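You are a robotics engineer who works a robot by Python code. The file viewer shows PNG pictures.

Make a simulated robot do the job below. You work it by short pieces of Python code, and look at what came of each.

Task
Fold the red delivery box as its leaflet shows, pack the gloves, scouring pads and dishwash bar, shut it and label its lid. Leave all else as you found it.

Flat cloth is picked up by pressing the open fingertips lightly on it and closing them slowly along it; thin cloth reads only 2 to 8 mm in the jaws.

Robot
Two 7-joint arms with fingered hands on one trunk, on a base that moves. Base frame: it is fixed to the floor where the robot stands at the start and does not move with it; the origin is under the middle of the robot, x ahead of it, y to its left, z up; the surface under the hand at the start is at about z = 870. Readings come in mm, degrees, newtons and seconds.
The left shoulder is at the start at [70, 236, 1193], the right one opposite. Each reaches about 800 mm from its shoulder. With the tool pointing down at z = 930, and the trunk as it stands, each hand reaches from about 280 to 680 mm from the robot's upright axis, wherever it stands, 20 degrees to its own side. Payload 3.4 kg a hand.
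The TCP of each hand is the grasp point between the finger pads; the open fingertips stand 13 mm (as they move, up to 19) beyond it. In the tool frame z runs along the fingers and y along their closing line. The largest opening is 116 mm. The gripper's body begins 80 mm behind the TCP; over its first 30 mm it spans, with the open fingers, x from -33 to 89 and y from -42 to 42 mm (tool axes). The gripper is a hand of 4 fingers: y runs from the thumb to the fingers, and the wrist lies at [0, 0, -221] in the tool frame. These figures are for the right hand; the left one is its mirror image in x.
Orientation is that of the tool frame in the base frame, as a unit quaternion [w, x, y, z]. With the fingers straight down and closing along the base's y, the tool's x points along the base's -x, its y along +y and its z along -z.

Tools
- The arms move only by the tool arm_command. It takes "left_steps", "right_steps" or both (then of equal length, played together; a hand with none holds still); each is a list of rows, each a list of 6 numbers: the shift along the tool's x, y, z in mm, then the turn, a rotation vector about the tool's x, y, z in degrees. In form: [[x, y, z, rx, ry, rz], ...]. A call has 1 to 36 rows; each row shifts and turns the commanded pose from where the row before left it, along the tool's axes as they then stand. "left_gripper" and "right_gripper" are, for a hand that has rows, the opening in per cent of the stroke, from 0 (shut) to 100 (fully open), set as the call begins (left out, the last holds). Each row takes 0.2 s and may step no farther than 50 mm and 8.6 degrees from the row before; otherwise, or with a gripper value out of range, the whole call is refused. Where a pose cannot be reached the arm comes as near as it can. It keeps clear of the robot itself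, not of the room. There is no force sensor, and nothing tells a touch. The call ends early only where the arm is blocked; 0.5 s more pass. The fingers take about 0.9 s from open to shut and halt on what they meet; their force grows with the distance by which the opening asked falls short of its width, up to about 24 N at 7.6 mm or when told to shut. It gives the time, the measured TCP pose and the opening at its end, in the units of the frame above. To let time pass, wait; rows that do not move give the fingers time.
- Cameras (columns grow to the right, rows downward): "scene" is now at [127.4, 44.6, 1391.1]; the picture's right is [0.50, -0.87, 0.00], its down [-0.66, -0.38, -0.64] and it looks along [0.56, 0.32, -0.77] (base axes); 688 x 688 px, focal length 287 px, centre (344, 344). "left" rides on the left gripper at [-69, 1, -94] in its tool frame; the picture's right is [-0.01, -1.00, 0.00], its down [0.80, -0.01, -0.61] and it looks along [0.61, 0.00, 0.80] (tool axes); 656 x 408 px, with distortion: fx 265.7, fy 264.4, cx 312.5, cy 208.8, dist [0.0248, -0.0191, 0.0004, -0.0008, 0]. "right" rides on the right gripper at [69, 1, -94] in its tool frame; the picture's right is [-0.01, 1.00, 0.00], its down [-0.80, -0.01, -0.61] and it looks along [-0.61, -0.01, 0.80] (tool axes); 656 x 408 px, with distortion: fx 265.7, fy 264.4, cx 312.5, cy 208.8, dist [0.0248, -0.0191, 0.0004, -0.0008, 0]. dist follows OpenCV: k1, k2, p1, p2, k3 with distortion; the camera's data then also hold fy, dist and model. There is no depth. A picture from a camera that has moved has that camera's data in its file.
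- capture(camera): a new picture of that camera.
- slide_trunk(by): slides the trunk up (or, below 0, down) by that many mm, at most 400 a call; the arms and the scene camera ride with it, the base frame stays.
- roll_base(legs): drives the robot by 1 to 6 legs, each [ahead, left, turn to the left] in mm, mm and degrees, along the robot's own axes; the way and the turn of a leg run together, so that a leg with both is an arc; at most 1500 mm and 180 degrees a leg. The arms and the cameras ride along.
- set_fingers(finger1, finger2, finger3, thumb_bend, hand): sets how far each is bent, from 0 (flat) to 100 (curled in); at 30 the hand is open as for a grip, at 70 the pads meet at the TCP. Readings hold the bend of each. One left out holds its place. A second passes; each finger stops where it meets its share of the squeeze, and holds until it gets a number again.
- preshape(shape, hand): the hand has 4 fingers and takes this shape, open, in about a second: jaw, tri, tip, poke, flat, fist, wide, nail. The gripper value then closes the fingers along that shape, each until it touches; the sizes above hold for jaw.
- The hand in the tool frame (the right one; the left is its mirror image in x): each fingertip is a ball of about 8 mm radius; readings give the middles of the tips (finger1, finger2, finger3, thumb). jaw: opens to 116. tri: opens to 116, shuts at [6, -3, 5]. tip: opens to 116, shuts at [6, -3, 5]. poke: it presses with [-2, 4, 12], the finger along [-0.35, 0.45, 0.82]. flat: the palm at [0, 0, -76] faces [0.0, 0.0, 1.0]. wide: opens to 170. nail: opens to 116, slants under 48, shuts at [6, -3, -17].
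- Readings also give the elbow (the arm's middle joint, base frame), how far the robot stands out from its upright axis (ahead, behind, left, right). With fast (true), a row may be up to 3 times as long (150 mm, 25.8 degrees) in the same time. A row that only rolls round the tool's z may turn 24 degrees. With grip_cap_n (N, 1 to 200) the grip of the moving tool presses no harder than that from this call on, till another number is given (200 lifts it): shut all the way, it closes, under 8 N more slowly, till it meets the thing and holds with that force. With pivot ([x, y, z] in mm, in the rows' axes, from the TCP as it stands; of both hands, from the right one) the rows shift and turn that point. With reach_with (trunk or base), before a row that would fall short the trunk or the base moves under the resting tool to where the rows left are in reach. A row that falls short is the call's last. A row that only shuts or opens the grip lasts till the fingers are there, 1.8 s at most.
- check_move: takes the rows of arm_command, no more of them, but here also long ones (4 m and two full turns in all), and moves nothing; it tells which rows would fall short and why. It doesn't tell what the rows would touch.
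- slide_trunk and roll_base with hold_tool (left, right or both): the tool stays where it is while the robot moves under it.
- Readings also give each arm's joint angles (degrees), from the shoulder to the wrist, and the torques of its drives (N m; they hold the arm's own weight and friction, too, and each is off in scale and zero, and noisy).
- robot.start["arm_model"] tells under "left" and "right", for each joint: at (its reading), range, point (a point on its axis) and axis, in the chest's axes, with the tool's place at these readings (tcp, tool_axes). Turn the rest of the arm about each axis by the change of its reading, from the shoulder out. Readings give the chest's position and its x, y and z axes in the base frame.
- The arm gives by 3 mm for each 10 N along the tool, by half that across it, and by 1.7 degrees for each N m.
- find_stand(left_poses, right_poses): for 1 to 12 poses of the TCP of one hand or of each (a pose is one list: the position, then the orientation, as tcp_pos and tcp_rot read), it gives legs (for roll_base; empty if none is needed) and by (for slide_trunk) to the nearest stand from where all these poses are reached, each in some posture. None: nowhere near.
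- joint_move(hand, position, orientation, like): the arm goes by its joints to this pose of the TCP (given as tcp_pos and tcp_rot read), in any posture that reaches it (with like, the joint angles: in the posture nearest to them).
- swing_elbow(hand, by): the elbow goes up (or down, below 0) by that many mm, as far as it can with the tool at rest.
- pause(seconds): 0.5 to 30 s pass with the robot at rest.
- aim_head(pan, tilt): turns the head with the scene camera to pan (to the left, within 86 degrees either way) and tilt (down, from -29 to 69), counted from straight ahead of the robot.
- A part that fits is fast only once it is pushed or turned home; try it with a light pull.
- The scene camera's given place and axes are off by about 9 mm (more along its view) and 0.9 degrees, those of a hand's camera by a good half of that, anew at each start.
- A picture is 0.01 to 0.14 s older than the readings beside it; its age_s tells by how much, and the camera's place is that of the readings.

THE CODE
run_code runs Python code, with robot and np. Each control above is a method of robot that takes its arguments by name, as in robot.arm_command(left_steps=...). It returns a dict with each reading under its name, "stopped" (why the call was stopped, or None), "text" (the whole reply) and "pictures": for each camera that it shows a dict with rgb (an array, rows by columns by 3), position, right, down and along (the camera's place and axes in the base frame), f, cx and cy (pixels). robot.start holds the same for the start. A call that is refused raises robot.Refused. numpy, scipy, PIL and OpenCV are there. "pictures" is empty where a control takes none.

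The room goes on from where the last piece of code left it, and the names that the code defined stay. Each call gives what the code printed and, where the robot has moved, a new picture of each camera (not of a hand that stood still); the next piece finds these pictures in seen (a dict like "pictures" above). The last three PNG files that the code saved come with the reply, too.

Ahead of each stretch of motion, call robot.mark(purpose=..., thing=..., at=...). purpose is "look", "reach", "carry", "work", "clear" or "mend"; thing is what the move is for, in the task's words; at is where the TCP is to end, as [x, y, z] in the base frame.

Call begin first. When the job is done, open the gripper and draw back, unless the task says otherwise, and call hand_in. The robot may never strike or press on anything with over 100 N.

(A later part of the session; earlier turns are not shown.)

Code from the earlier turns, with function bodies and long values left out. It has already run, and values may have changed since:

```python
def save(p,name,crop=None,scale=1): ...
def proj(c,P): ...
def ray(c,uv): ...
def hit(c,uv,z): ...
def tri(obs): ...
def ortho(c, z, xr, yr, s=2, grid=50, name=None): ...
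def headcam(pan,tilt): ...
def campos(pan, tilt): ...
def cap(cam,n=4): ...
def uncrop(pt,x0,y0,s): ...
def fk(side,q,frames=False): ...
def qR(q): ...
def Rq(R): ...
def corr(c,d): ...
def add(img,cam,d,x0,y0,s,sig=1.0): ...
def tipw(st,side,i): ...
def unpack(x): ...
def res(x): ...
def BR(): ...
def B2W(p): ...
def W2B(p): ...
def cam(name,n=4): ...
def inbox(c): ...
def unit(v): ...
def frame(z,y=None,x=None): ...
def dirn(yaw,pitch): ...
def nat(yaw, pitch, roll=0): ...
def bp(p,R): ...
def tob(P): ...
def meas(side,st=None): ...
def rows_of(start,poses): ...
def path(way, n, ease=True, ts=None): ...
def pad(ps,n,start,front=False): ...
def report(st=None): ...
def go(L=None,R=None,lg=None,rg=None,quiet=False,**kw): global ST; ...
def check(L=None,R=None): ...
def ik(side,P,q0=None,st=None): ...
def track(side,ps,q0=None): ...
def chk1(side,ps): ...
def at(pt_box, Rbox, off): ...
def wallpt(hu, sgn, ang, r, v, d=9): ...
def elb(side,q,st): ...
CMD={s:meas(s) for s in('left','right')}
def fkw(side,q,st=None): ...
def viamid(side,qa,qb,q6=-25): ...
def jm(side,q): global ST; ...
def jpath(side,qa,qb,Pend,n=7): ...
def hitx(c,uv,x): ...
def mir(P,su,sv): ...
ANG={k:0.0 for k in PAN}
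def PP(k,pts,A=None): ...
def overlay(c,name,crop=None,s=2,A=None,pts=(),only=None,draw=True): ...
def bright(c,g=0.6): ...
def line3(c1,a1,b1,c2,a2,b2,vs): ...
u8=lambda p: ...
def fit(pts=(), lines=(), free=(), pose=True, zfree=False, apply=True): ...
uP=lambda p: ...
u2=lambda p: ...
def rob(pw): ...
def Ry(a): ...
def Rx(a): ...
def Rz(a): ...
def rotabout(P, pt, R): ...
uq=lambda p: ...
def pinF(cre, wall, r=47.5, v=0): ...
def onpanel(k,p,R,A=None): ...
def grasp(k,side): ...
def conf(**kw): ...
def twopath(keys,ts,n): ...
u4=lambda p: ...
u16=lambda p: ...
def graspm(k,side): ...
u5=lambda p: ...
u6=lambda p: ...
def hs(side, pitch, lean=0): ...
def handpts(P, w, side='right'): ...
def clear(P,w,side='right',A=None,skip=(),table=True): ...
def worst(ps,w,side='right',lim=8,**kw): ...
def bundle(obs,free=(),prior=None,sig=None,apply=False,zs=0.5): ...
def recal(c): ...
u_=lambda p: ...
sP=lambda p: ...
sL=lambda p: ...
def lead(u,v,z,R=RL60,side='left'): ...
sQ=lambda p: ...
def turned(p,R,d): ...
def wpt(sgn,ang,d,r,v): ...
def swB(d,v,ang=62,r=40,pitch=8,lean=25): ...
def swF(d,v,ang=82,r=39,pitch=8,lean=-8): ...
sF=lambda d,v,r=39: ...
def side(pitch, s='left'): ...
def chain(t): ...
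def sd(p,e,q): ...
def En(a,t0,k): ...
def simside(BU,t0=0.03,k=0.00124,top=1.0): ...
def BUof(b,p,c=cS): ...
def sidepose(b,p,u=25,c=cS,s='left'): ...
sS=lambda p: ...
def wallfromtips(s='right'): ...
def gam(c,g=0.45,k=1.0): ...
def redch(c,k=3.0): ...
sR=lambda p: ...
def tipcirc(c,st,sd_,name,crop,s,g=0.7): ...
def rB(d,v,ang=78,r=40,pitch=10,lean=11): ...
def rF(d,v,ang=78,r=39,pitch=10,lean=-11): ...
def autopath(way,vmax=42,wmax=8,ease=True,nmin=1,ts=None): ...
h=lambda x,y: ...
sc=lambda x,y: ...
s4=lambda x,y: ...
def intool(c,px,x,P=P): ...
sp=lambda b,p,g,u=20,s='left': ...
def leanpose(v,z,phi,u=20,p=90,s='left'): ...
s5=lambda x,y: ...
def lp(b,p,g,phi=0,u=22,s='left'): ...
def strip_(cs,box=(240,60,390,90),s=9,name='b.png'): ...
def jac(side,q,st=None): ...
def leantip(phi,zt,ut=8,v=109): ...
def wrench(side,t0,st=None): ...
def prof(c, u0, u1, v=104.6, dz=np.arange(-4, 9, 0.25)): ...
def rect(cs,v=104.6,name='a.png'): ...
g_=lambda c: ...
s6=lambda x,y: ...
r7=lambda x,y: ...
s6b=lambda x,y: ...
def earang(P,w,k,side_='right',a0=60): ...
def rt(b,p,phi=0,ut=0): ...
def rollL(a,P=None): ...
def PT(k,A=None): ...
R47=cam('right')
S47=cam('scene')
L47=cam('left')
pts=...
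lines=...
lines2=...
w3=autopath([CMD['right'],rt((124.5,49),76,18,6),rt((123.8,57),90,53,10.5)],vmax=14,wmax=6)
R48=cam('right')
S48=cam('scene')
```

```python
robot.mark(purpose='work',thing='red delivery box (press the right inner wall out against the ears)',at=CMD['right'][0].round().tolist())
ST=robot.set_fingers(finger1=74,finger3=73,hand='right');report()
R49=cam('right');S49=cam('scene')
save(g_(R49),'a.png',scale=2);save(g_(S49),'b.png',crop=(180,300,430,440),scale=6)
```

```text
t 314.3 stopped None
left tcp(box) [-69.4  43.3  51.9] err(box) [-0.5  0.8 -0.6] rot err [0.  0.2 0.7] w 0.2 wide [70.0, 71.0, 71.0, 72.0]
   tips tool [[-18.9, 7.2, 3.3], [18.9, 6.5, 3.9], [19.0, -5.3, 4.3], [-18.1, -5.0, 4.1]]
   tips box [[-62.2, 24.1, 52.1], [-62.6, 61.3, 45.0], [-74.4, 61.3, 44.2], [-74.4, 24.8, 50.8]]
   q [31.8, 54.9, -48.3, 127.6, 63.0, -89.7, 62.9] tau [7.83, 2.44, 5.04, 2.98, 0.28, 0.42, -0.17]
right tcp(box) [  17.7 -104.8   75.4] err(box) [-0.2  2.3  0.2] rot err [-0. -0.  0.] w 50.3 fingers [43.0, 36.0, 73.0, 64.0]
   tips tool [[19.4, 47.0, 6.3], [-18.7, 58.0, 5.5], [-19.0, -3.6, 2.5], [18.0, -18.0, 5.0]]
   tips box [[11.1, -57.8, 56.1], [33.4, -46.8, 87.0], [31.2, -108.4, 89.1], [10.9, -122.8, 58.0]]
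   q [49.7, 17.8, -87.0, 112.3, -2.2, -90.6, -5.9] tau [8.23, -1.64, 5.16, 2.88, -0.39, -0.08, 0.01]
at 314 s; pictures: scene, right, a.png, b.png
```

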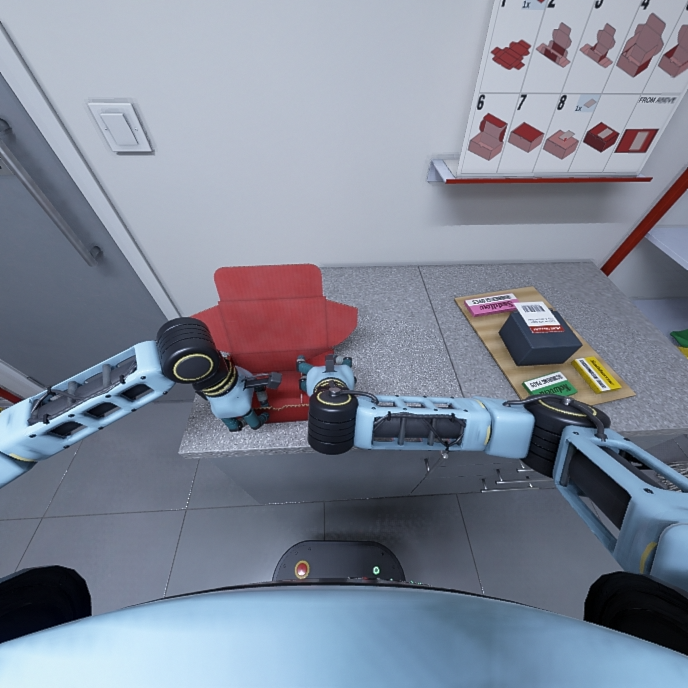

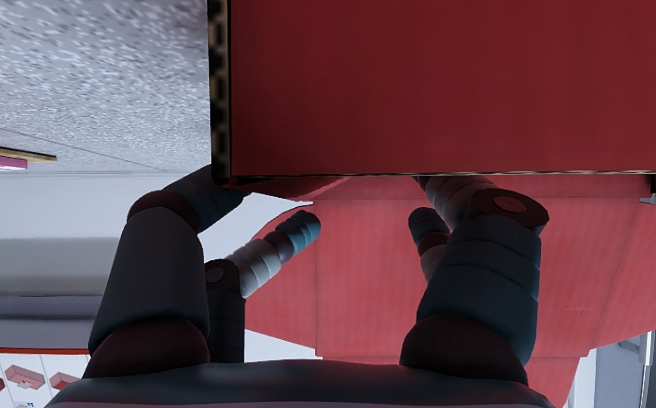

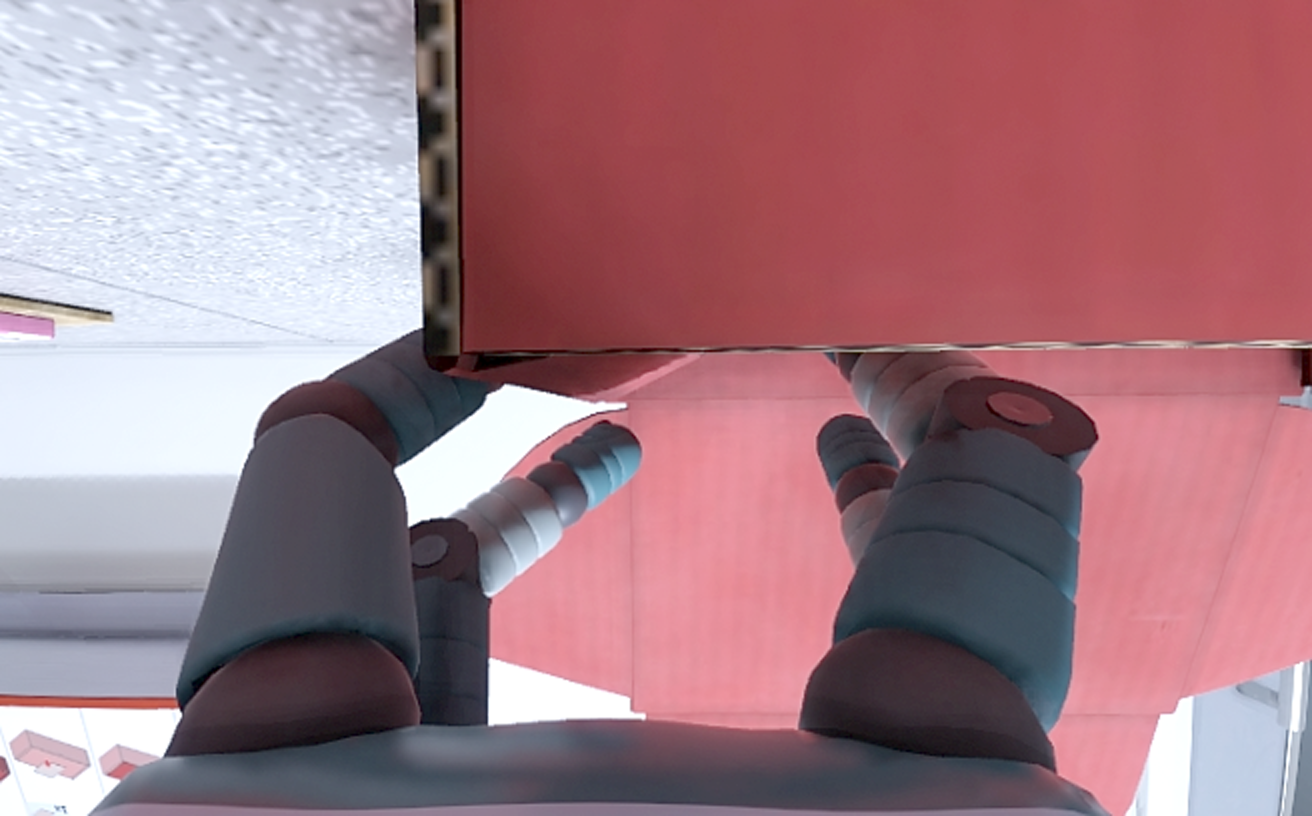

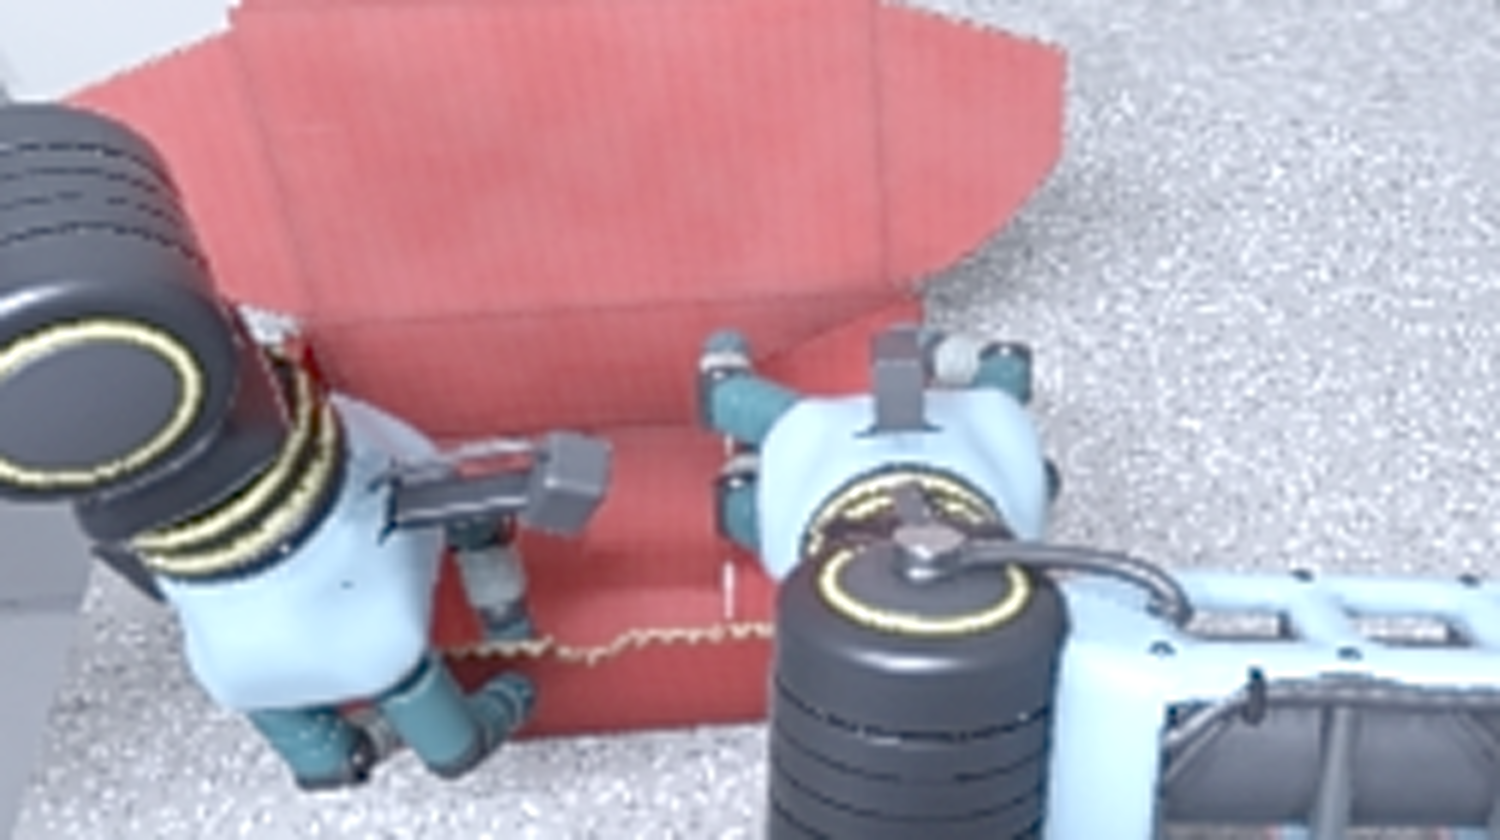

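```python
go(R=[rt((124.3,55),90,53,10.5),rt((124.6,53),90,53,10.5)],quiet=True)
def f1(): return np.round(ST['right_fingertips'][0],1).tolist(),ST['right_bend'],ST['clock']
print(f1())
for i in range(6):
    y0=ST['right_fingertips'][0][1]
    ST=robot.set_fingers(finger1=75,hand='right');print(f1())
    if ST['right_fingertips'][0][1]<12 or y0-ST['right_fingertips'][0][1]<1.5: break
report()
R50=cam('right');S50=cam('scene')
save(g_(R50),'a.png',scale=2);save(g_(S50),'b.png',crop=(180,300,430,440),scale=6)
```

```text
([18.6, 45.8, 6.4], [44.0, 36.0, 73.0, 65.0], 315.4)
([19.3, 38.1, 5.5], [49.0, 36.0, 73.0, 62.0], 316.8)
([18.2, 30.9, 5.8], [55.0, 36.0, 73.0, 67.0], 318.0)
([19.0, 24.3, 5.9], [58.0, 36.0, 73.0, 65.0], 319.0)
([18.5, 23.2, 5.7], [59.0, 36.0, 73.0, 65.0], 319.9)
t 319.9 stopped None
left tcp(box) [-69.1  43.   52. ] err(box) [-0.3  0.4 -0.5] rot err [-0.   0.1  0.7] w 0.2 wide [71.0, 71.0, 71.0, 71.0]
   tips tool [[-18.9, 7.4, 4.5], [18.9, 6.5, 3.9], [18.8, -5.4, 3.8], [-18.1, -5.0, 4.1]]
   tips box [[-61.7, 23.6, 51.1], [-62.3, 60.9, 45.1], [-74.2, 60.8, 44.8], [-74.1, 24.4, 50.9]]
   q [31.8, 54.9, -48.3, 127.6, 63.0, -89.7, 62.9] tau [6.89, 2.88, 4.51, 3.14, 0.4, 0.24, -0.21]
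right tcp(box) [  18.2 -105.9   70.4] err(box) [ 0.3  2.  -0.8] rot err [-0.2  0.1 -0.1] w 25.6 fingers [59.0, 36.0, 73.0, 65.0]
   tips tool [[18.5, 23.2, 5.7], [-18.7, 58.0, 5.5], [-19.0, -3.6, 2.5], [18.1, -16.8, 6.0]]
   tips box [[11.6, -82.8, 52.1], [34.0, -47.9, 81.8], [31.7, -109.5, 84.1], [12.0, -122.8, 52.4]]
   q [49.4, 17.9, -87.2, 111.8, -2.5, -90.1, -5.7] tau [9.21, -0.7, 5.63, 2.99, -0.64, 0.09, 0.04]
at 320 s; pictures: scene, right, a.png, b.png
```

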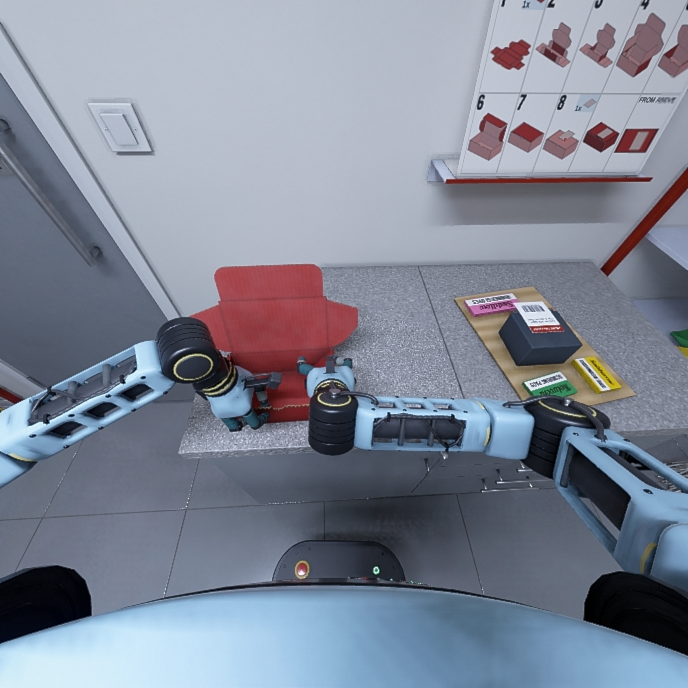

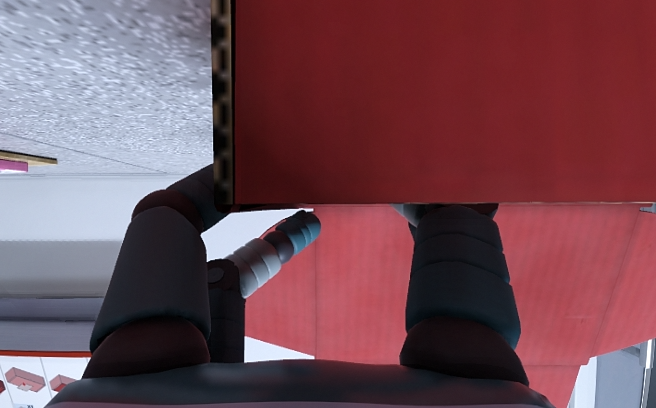

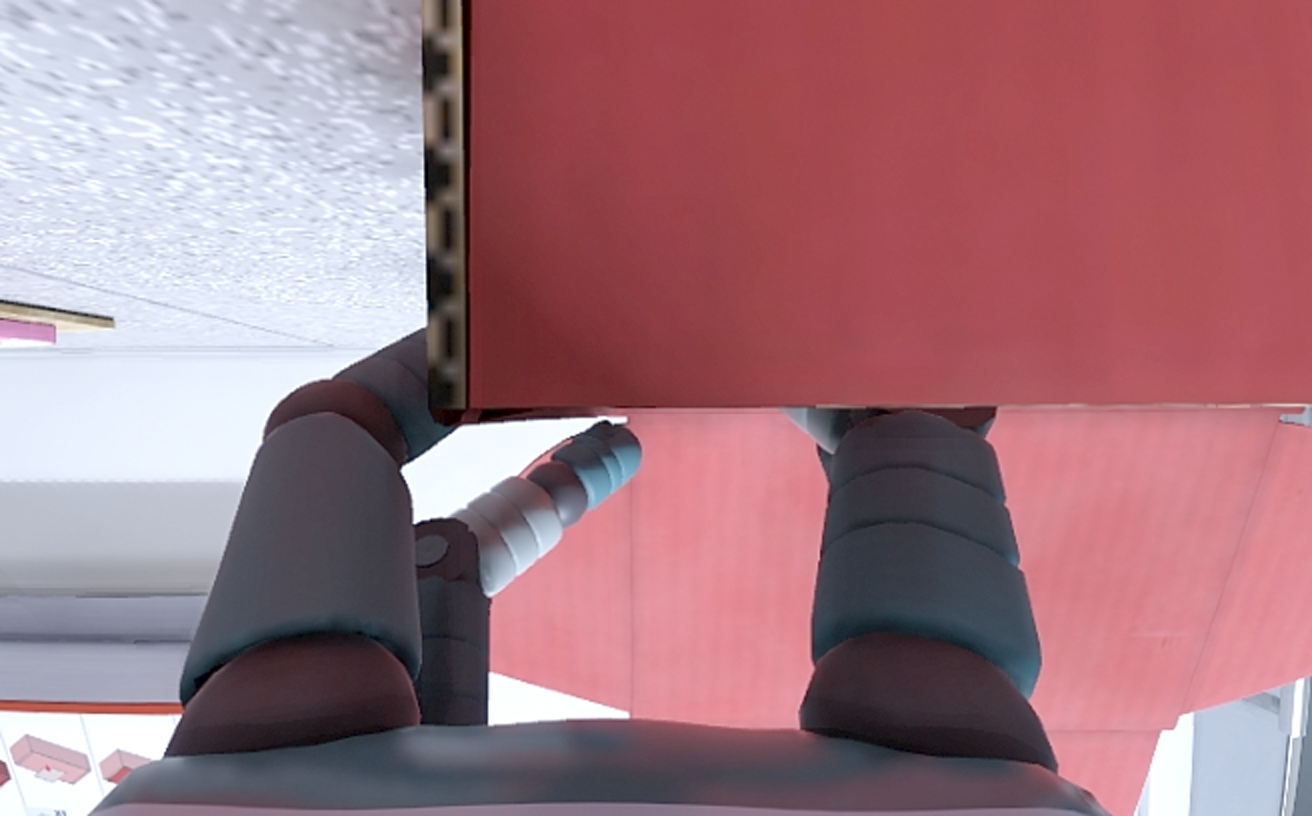

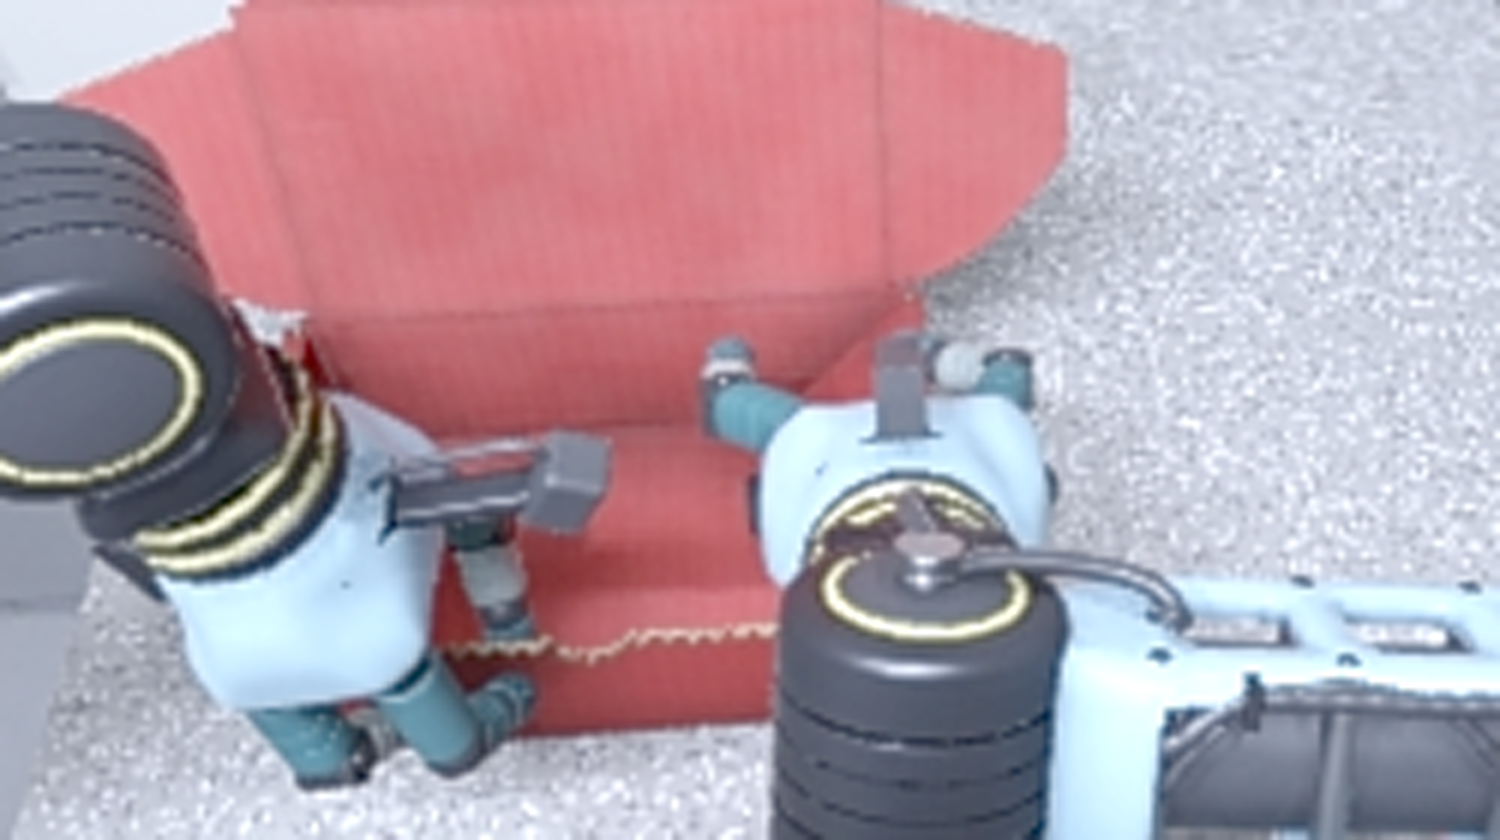

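```python
for i in range(3):
    y0=ST['right_fingertips'][0][1]
    ST=robot.set_fingers(finger1=76,hand='right');print(f1())
    if ST['right_fingertips'][0][1]<11 or y0-ST['right_fingertips'][0][1]<1.5: break
print(ST['text'][:900])
report()
R51=cam('right');S51=cam('scene')
save(g_(R51),'a.png',scale=2);save(g_(S51),'b.png',crop=(180,300,430,440),scale=6)
```

```text
([19.0, 18.6, 7.2], [62.0, 36.0, 73.0, 65.0], 320.8)
([19.0, 15.4, 5.9], [64.0, 36.0, 73.0, 65.0], 321.7)
([18.7, 12.4, 5.8], [67.0, 36.0, 73.0, 66.0], 322.6)
clock: 322.6
left_tcp_pos: [500.7, 525.5, 922.2]
left_tcp_rot: [0.069, 0.759, 0.645, -0.056]
left_width: 0.2
left_shape: wide
left_bend: [71.0, 71.0, 71.0, 71.0]
left_fingertips: [[-18.9, 7.4, 4.5], [18.9, 6.5, 3.9], [18.8, -5.4, 3.8], [-18.1, -5.0, 4.1]]
left_joint angles: [31.8, 54.9, -48.3, 127.6, 63.0, -89.7, 63.0]
left_joint torques: [6.77, 2.84, 4.63, 3.24, 0.42, 0.27, -0.24]
left_elbow: [380.1, 843.8, 1105.7]
right_tcp_pos: [563.9, 364.6, 940.5]
right_tcp_rot: [0.444, 0.069, 0.892, -0.037]
right_width: 14.3
right_shape: fingers
right_bend: [67.0, 36.0, 73.0, 66.0]
right_fingertips: [[18.7, 12.4, 5.8], [-18.7, 58.0, 5.5], [-19.0, -3.6, 2.5], [18.1, -16.8, 6.0]]
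right_joint angles: [49.4, 17.9, -87.2, 111.8, -2.5, -90.2, -5.7]
right_joint torques: [9.32, -1.43, 5.66, 3.18, -0.64, 0.13, 0.08]
right_elbow: [301.7, 100.9, 1068.9]
trunk travel left (down, up): [-750.0, 190.0]
robot x, y
t 322.6 stopped None
left tcp(box) [-69.1  43.   52. ] err(box) [-0.3  0.4 -0.5] rot err [-0.   0.1  0.7] w 0.2 wide [71.0, 71.0, 71.0, 71.0]
   tips tool [[-18.9, 7.4, 4.5], [18.9, 6.5, 3.9], [18.8, -5.4, 3.8], [-18.1, -5.0, 4.1]]
   tips box [[-61.7, 23.6, 51.1], [-62.3, 60.9, 45.1], [-74.2, 60.8, 44.8], [-74.1, 24.4, 50.9]]
   q [31.8, 54.9, -48.3, 127.6, 63.0, -89.7, 63.0] tau [6.77, 2.84, 4.63, 3.24, 0.42, 0.27, -0.24]
right tcp(box) [  18.4 -106.1   70.3] err(box) [ 0.5  1.8 -0.9] rot err [-0.3  0.1  0. ] w 14.3 fingers [67.0, 36.0, 73.0, 66.0]
   tips tool [[18.7, 12.4, 5.8], [-18.7, 58.0, 5.5], [-19.0, -3.6, 2.5], [18.1, -16.8, 6.0]]
   tips box [[11.8, -93.8, 51.8], [34.1, -48.0, 81.6], [31.9, -109.6, 84.0], [12.3, -123.0, 52.3]]
   q [49.4, 17.9, -87.2, 111.8, -2.5, -90.2, -5.7] tau [9.32, -1.43, 5.66, 3.18, -0.64, 0.13, 0.08]
at 323 s; pictures: scene, right, a.png, b.png
```

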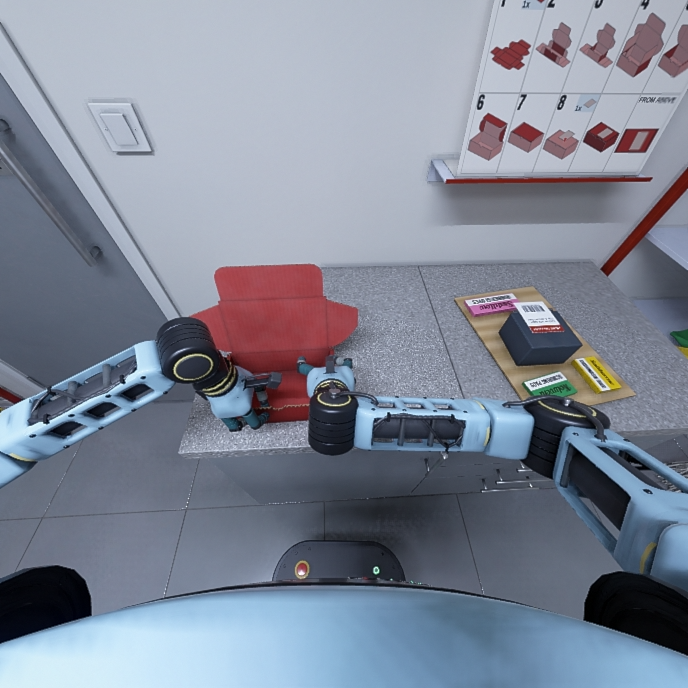

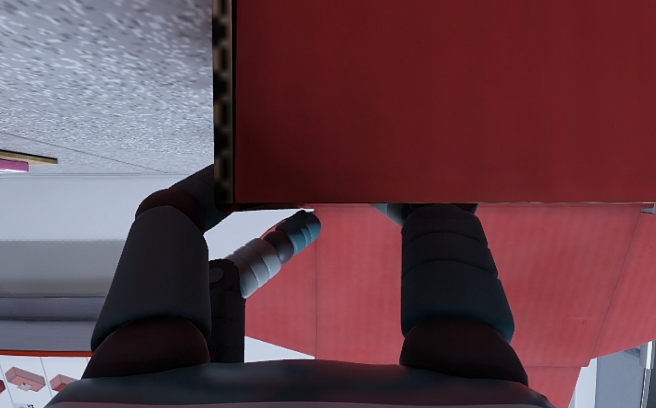

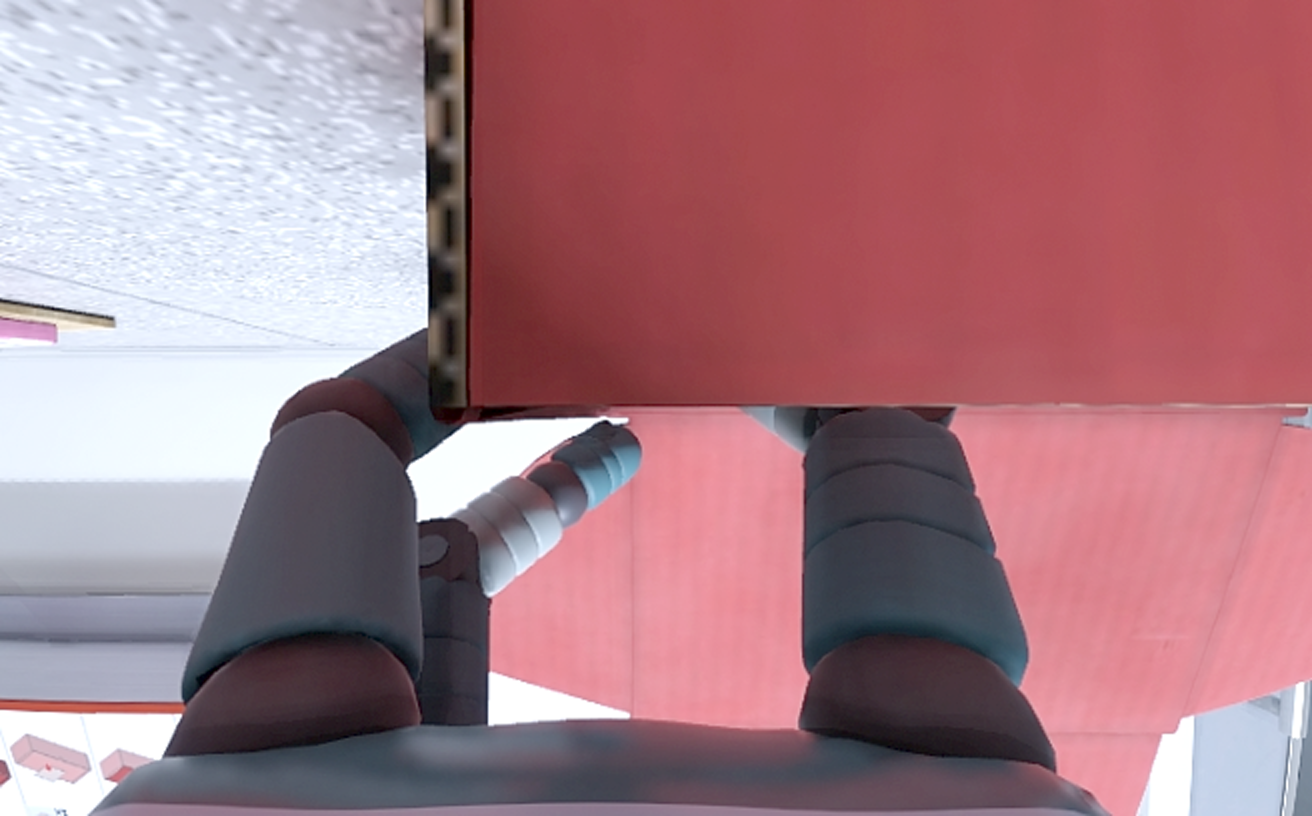

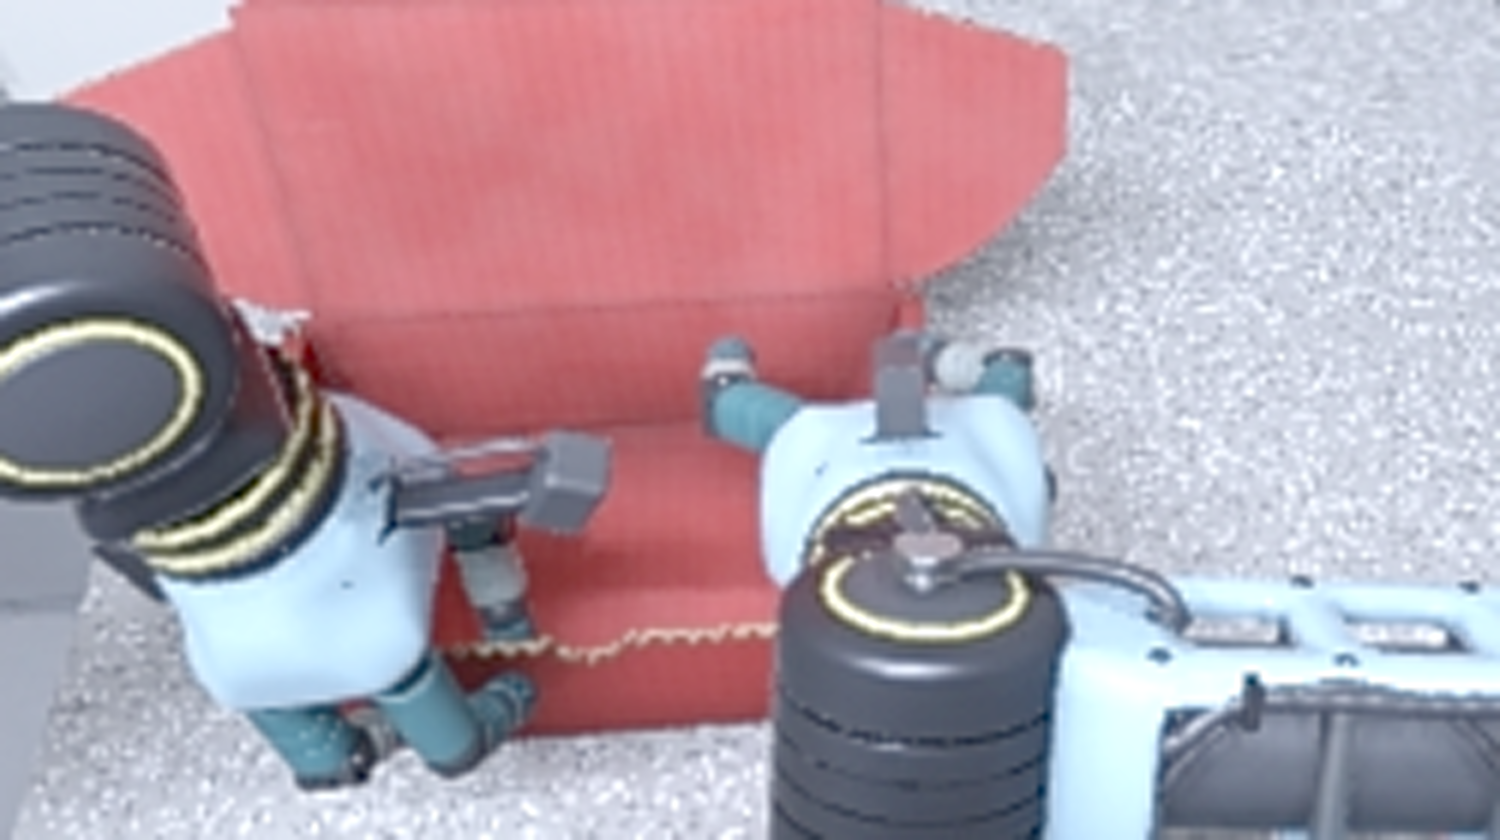

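```python
def gap_(): return ST['right_fingertips'][0][1]-ST['right_fingertips'][3][1]-16
for i in range(4):
    y0=gap_()
    ST=robot.set_fingers(finger1=78,hand='right');print(f1(),round(gap_(),1),ST['right_width'])
    if gap_()<5.5 or y0-gap_()<0.8: break
report()
R52=cam('right');S52=cam('scene')
save(g_(R52),'a.png',crop=(180,160,420,260),scale=6);save(g_(S52),'b.png',crop=(180,300,430,440),scale=6)
```

```text
([19.2, 12.3, 6.4], [67.0, 36.0, 73.0, 66.0], 323.5) 13.1 14.0
t 323.5 stopped None
left tcp(box) [-69.1  43.   52. ] err(box) [-0.3  0.4 -0.5] rot err [-0.   0.1  0.7] w 0.2 wide [71.0, 71.0, 71.0, 71.0]
   tips tool [[-18.9, 7.4, 4.5], [18.9, 6.5, 3.9], [18.8, -5.4, 3.8], [-18.1, -5.0, 4.1]]
   tips box [[-61.7, 23.6, 51.1], [-62.3, 60.9, 45.1], [-74.2, 60.8, 44.8], [-74.1, 24.4, 50.9]]
   q [31.8, 54.8, -48.3, 127.6, 63.0, -89.7, 63.0] tau [6.75, 2.99, 4.63, 3.19, 0.38, 0.21, -0.24]
right tcp(box) [  18.4 -105.9   70.3] err(box) [ 0.5  2.  -0.9] rot err [-0.1 -0.  -0. ] w 14.0 fingers [67.0, 36.0, 73.0, 66.0]
   tips tool [[19.2, 12.3, 6.4], [-18.7, 58.0, 5.5], [-19.0, -3.6, 2.5], [18.1, -16.8, 6.0]]
   tips box [[12.0, -93.6, 51.1], [34.1, -47.9, 81.8], [31.8, -109.5, 84.0], [12.3, -122.7, 52.3]]
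   q [49.4, 17.8, -87.2, 111.7, -2.5, -90.2, -5.7] tau [9.28, -1.08, 5.57, 3.06, -0.62, -0.06, 0.04]
at 324 s; pictures: scene, a.png, b.png
```

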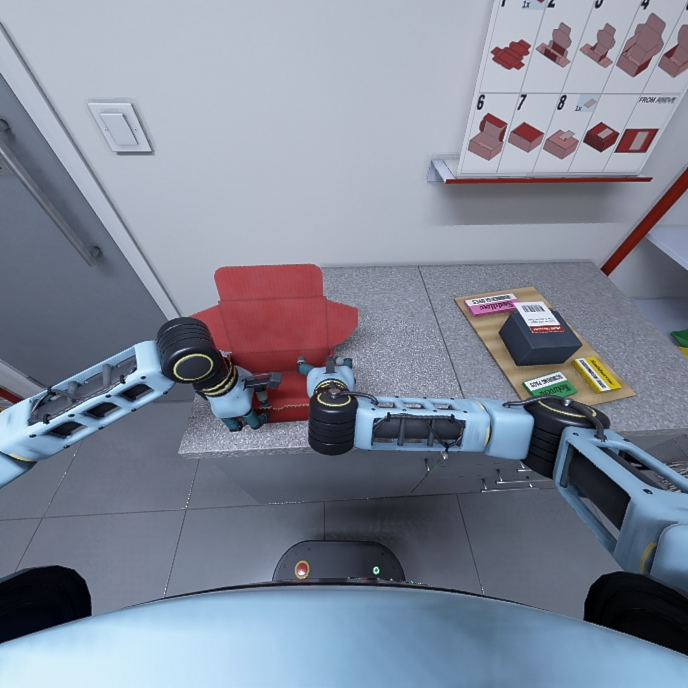

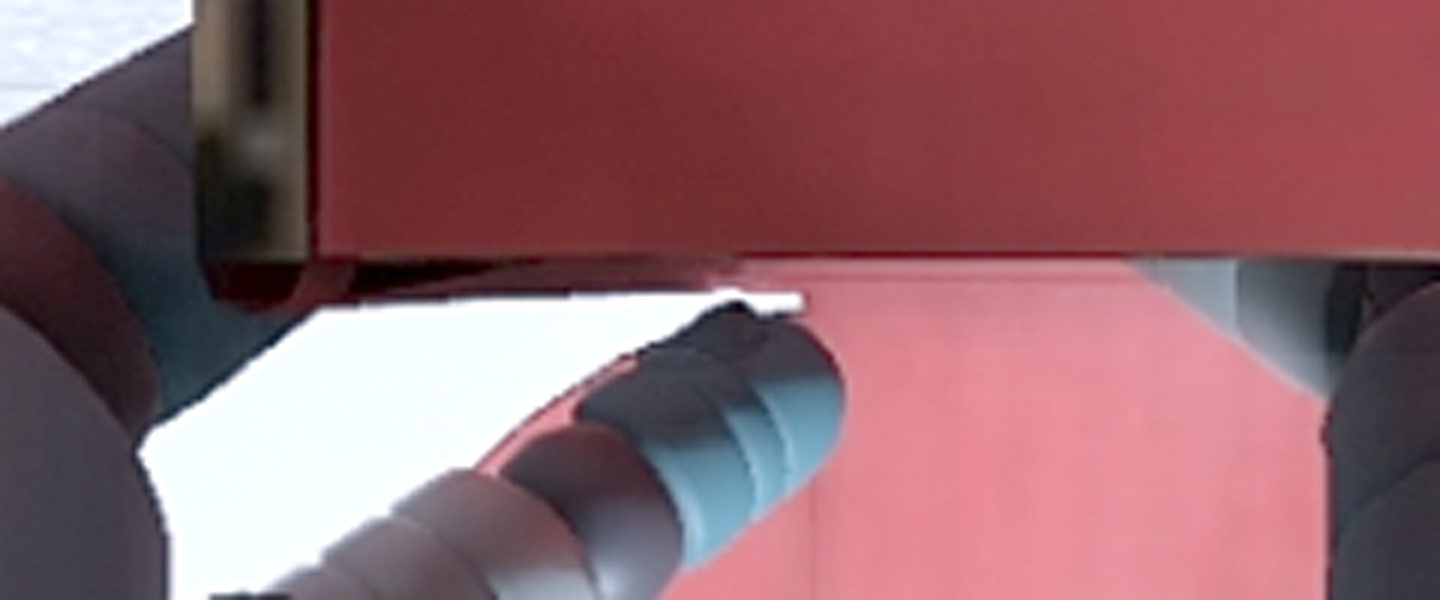

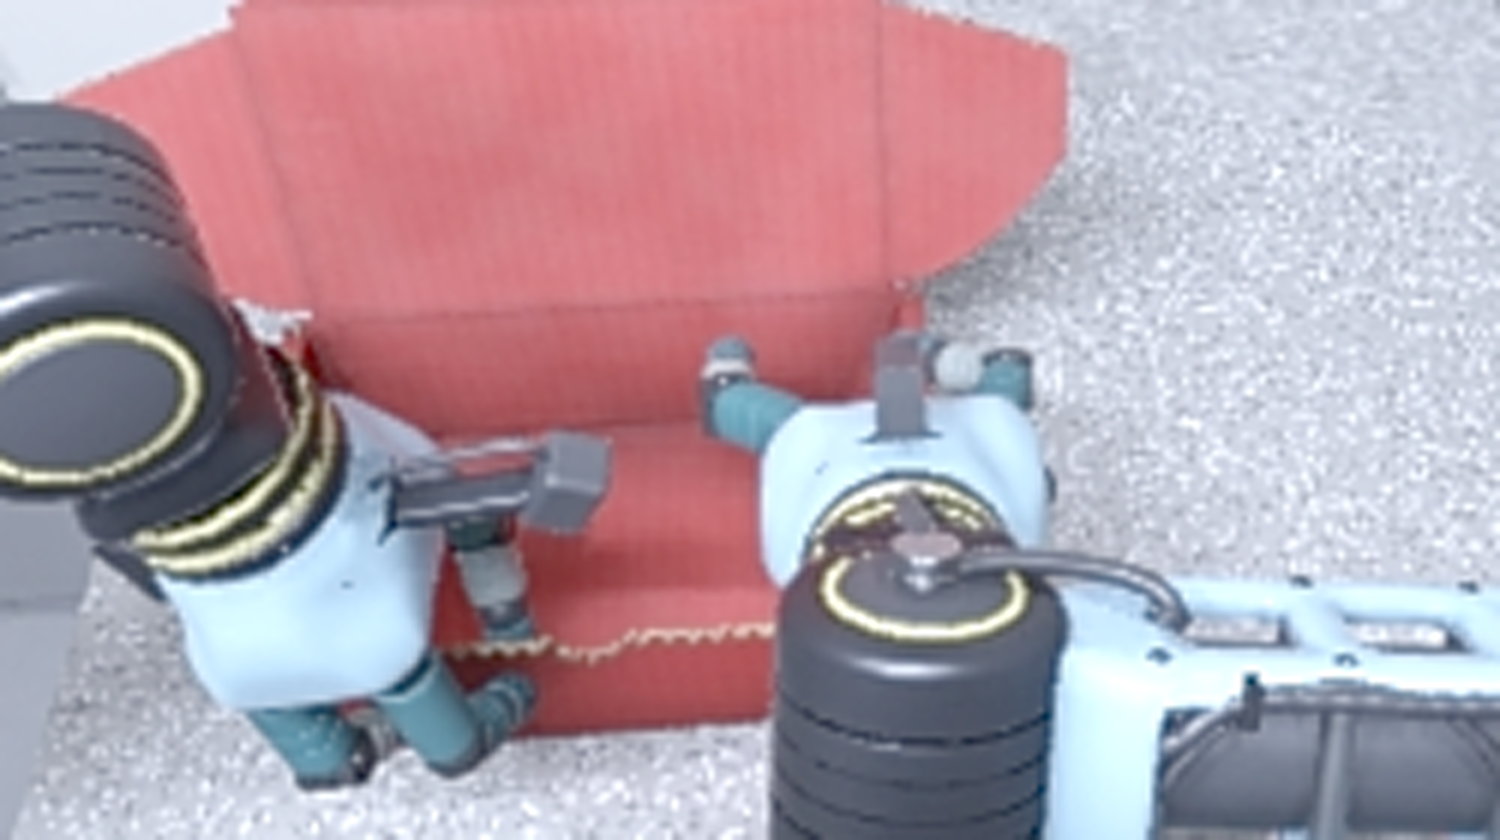

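```python
P0=CMD['right'];th_=W2B(tipw(ST,'right',3))+np.array([0,-1.9,0.8])
def shear(a,P=P0,dz=0):
    p,R=rotabout(tob(P),th_,Rx(a));return bp(p+[0,0,dz],R)
w=[shear(a) for a in (2.5,5.5,8,9)]
print(chk1('right',w))
go(R=w,quiet=True);print(f1(),round(gap_(),1),ST['right_width'])
for i in range(4):
    y0=ST['right_width']
    ST=robot.set_fingers(finger1=78,hand='right');print(f1(),round(gap_(),1),ST['right_width'])
    if gap_()<5.5 or y0-ST['right_width']<0.6: break
report()
R53=cam('right');S53=cam('scene')
save(g_(R53),'a.png',crop=(180,140,420,260),scale=6);save(g_(S53),'b.png',crop=(180,300,430,440),scale=6)
```

```text
every row is in reach
([20.0, 11.2, 4.4], [68.0, 36.0, 73.0, 66.0], 325.5) 12.0 13.0
([20.0, 11.2, 4.4], [68.0, 36.0, 73.0, 66.0], 326.3) 12.0 13.2
t 326.3 stopped None
left tcp(box) [-67.7  42.6  53.7] err(box) [1.1 0.  1.2] rot err [-0.   0.1  0.7] w 0.2 wide [71.0, 71.0, 71.0, 71.0]
   tips tool [[-18.9, 7.4, 4.5], [18.9, 6.5, 3.9], [18.8, -5.4, 3.8], [-18.1, -5.0, 4.1]]
   tips box [[-60.4, 23.2, 52.8], [-61.0, 60.5, 46.8], [-72.9, 60.4, 46.5], [-72.8, 24.1, 52.6]]
   q [31.8, 54.8, -48.3, 127.6, 63.0, -89.6, 62.9] tau [6.43, 3.8, 4.43, 2.69, 0.37, -0.34, -0.21]
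right tcp(box) [  17.9 -110.8   73.5] err(box) [-0.1  0.1 -0.1] rot err [-0.1  0.4 -0.3] w 13.2 fingers [68.0, 36.0, 73.0, 66.0]
   tips tool [[20.0, 11.2, 4.4], [-18.7, 58.0, 5.5], [-19.0, -3.6, 2.5], [18.1, -16.8, 6.0]]
   tips box [[9.3, -96.9, 56.9], [34.0, -55.4, 93.8], [31.4, -116.6, 86.4], [11.6, -124.6, 53.1]]
   q [47.0, 23.0, -84.5, 115.7, -2.8, -83.3, -0.9] tau [9.93, 0.45, 6.43, 2.79, -1.1, -0.39, 0.03]
at 326 s; pictures: scene, right, a.png, b.png
```

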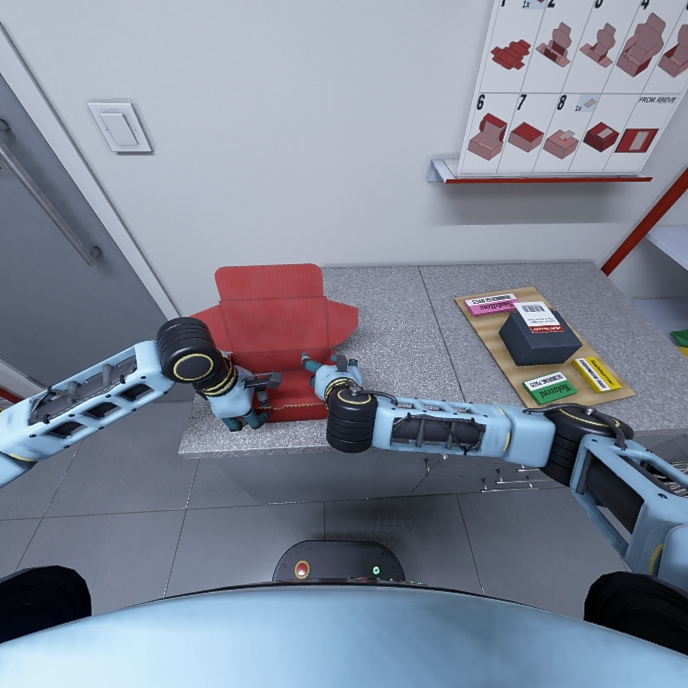

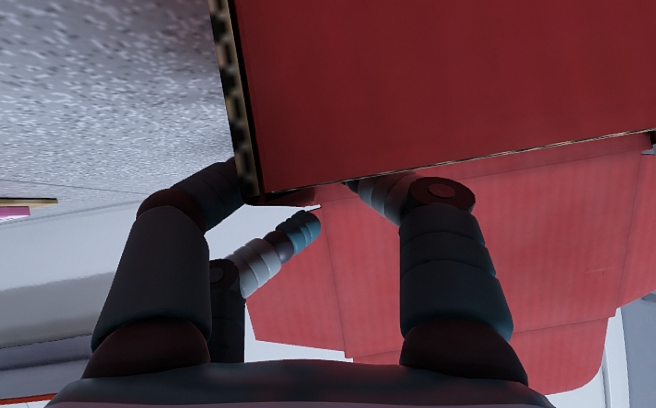

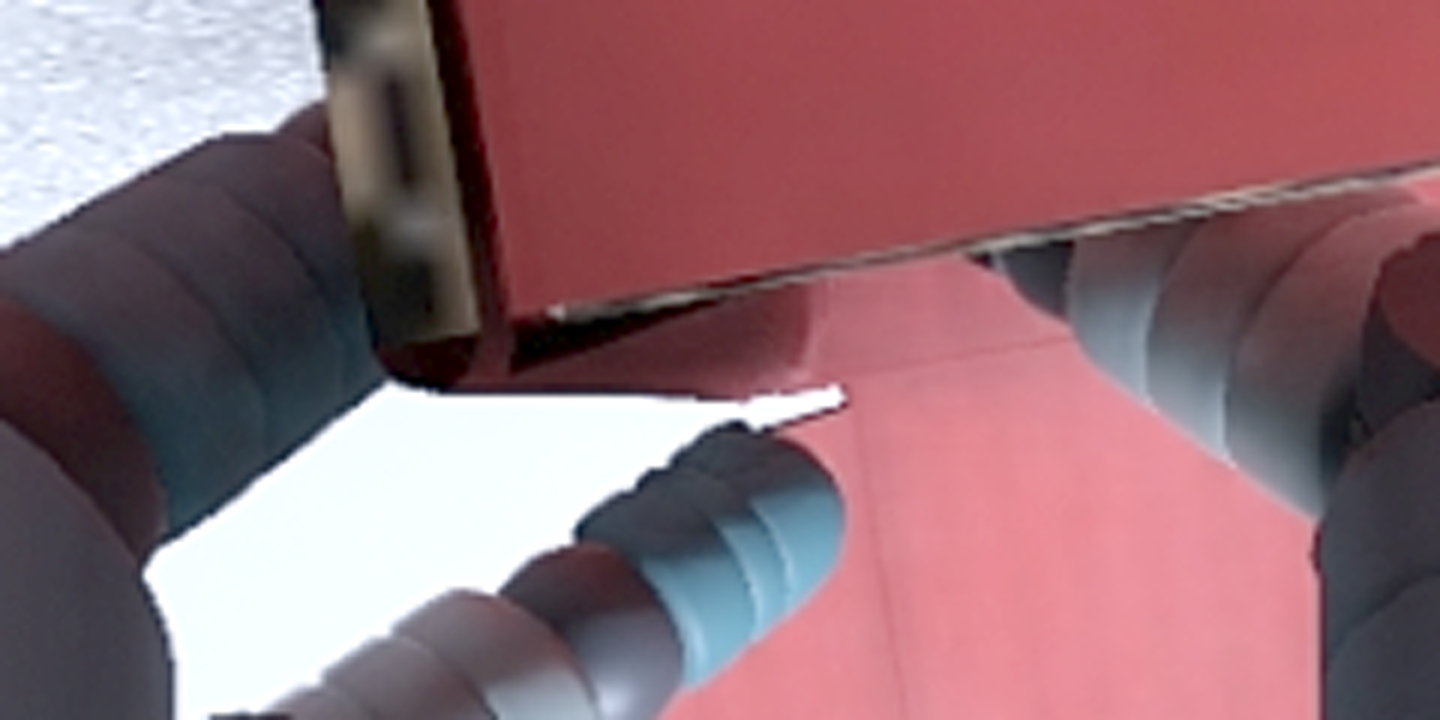

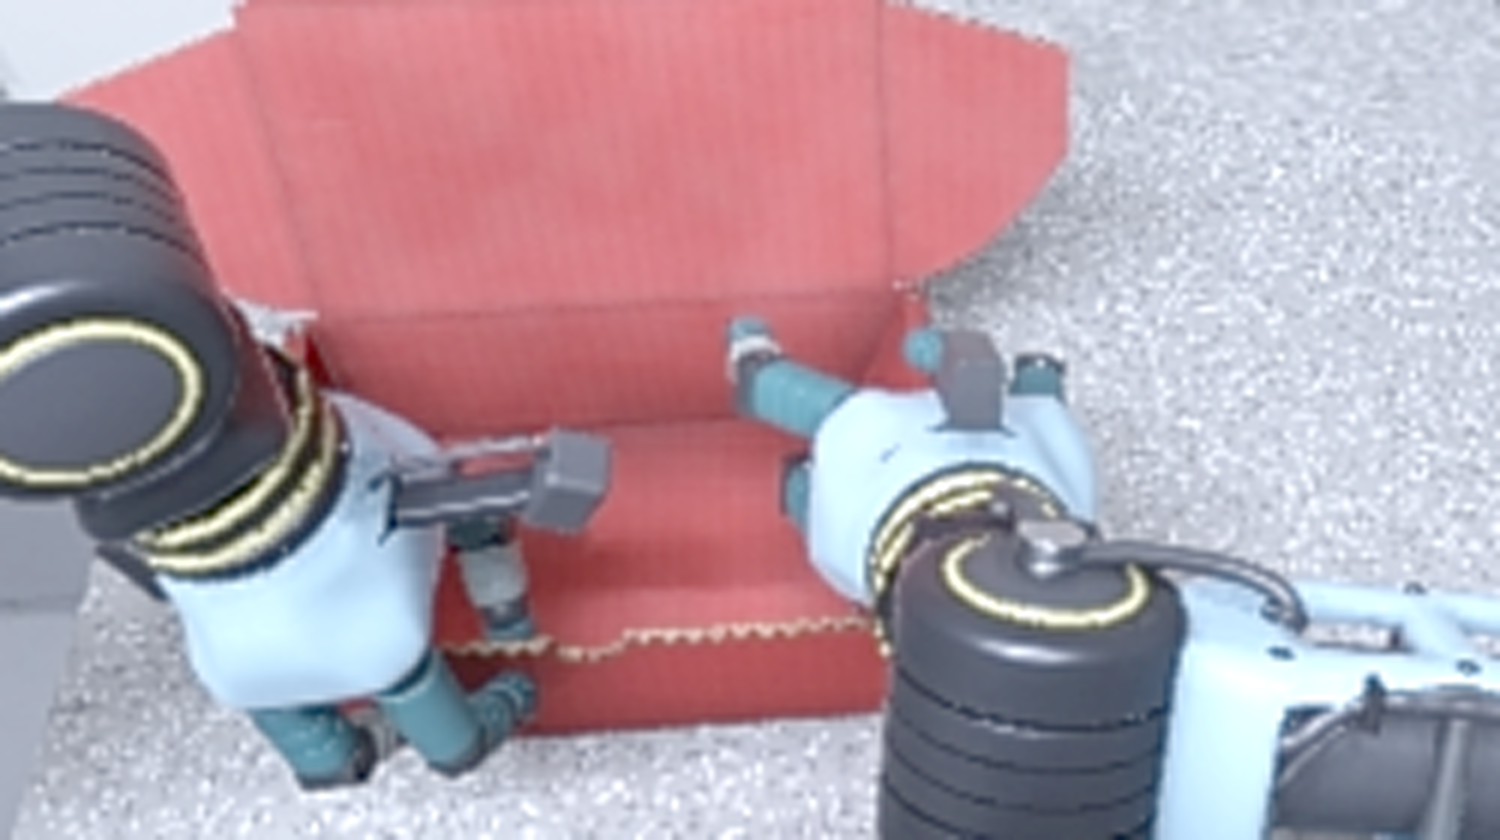

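```python
ANG.update(stripR=100,inR=64,outR=90)
PLow=rt((124.3,22),90,20,5)
w=autopath([CMD['right'],rt((124.5,42),90,38,8),PLow],vmax=10,wmax=6)
print(len(w),chk1('right',w),{k:round(x) for k,x in clear(PLow,20,'right').items() if x<15})
robot.mark(purpose='work',thing='red delivery box (press the right inner wall out, low down)',at=PLow[0].round().tolist())
ST=robot.set_fingers(finger1=59,finger2=57,finger3=63,hand='right');print(f1())
go(R=w)
R54=cam('right');S54=cam('scene')
overlay(R54,'a.png',s=2);save(g_(S54),'b.png',crop=(180,300,430,440),scale=6)
```

```text
8 every row is in reach {'bottom': 14, 'front': 13, 'earFR': 10, 'earBR': 7, 'outR': 3, 'inR': -6}
([18.9, 28.7, 5.1], [56.0, 53.0, 63.0, 66.0], 327.3)
t 329.4 stopped None
left tcp(box) [-68.6  42.9  52.8] err(box) [0.2 0.4 0.3] rot err [0.1 0.2 0.4] w 0.2 wide [71.0, 71.0, 71.0, 71.0]
   tips tool [[-18.9, 7.4, 4.5], [18.9, 6.5, 3.9], [18.8, -5.4, 3.8], [-18.1, -5.0, 4.1]]
   tips box [[-61.3, 23.5, 51.9], [-61.7, 60.8, 45.9], [-73.6, 60.9, 45.6], [-73.7, 24.5, 51.7]]
   q [31.9, 54.9, -48.3, 127.7, 63.2, -89.8, 62.6] tau [7.04, 3.12, 4.81, 3.11, 0.33, 0.44, -0.15]
right tcp(box) [  21.5 -105.4   34.2] err(box) [0.3 2.2 1. ] rot err [-0.2  0.5 -0.1] w 35.1 fingers [53.0, 56.0, 62.0, 66.0]
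   tips tool [[19.3, 31.6, 6.1], [-18.3, 27.7, 5.0], [-19.3, -18.5, 4.8], [18.4, -17.7, 6.1]]
   tips box [[5.4, -73.8, 21.9], [40.4, -77.7, 35.5], [41.2, -123.9, 36.2], [6.1, -123.1, 22.3]]
   q [52.6, 12.0, -73.6, 94.8, 35.3, -91.7, -21.9] tau [9.51, -2.34, 5.39, 2.82, 0.16, 0.03, 0.02]
at 329 s; pictures: scene, right, a.png, b.png
```

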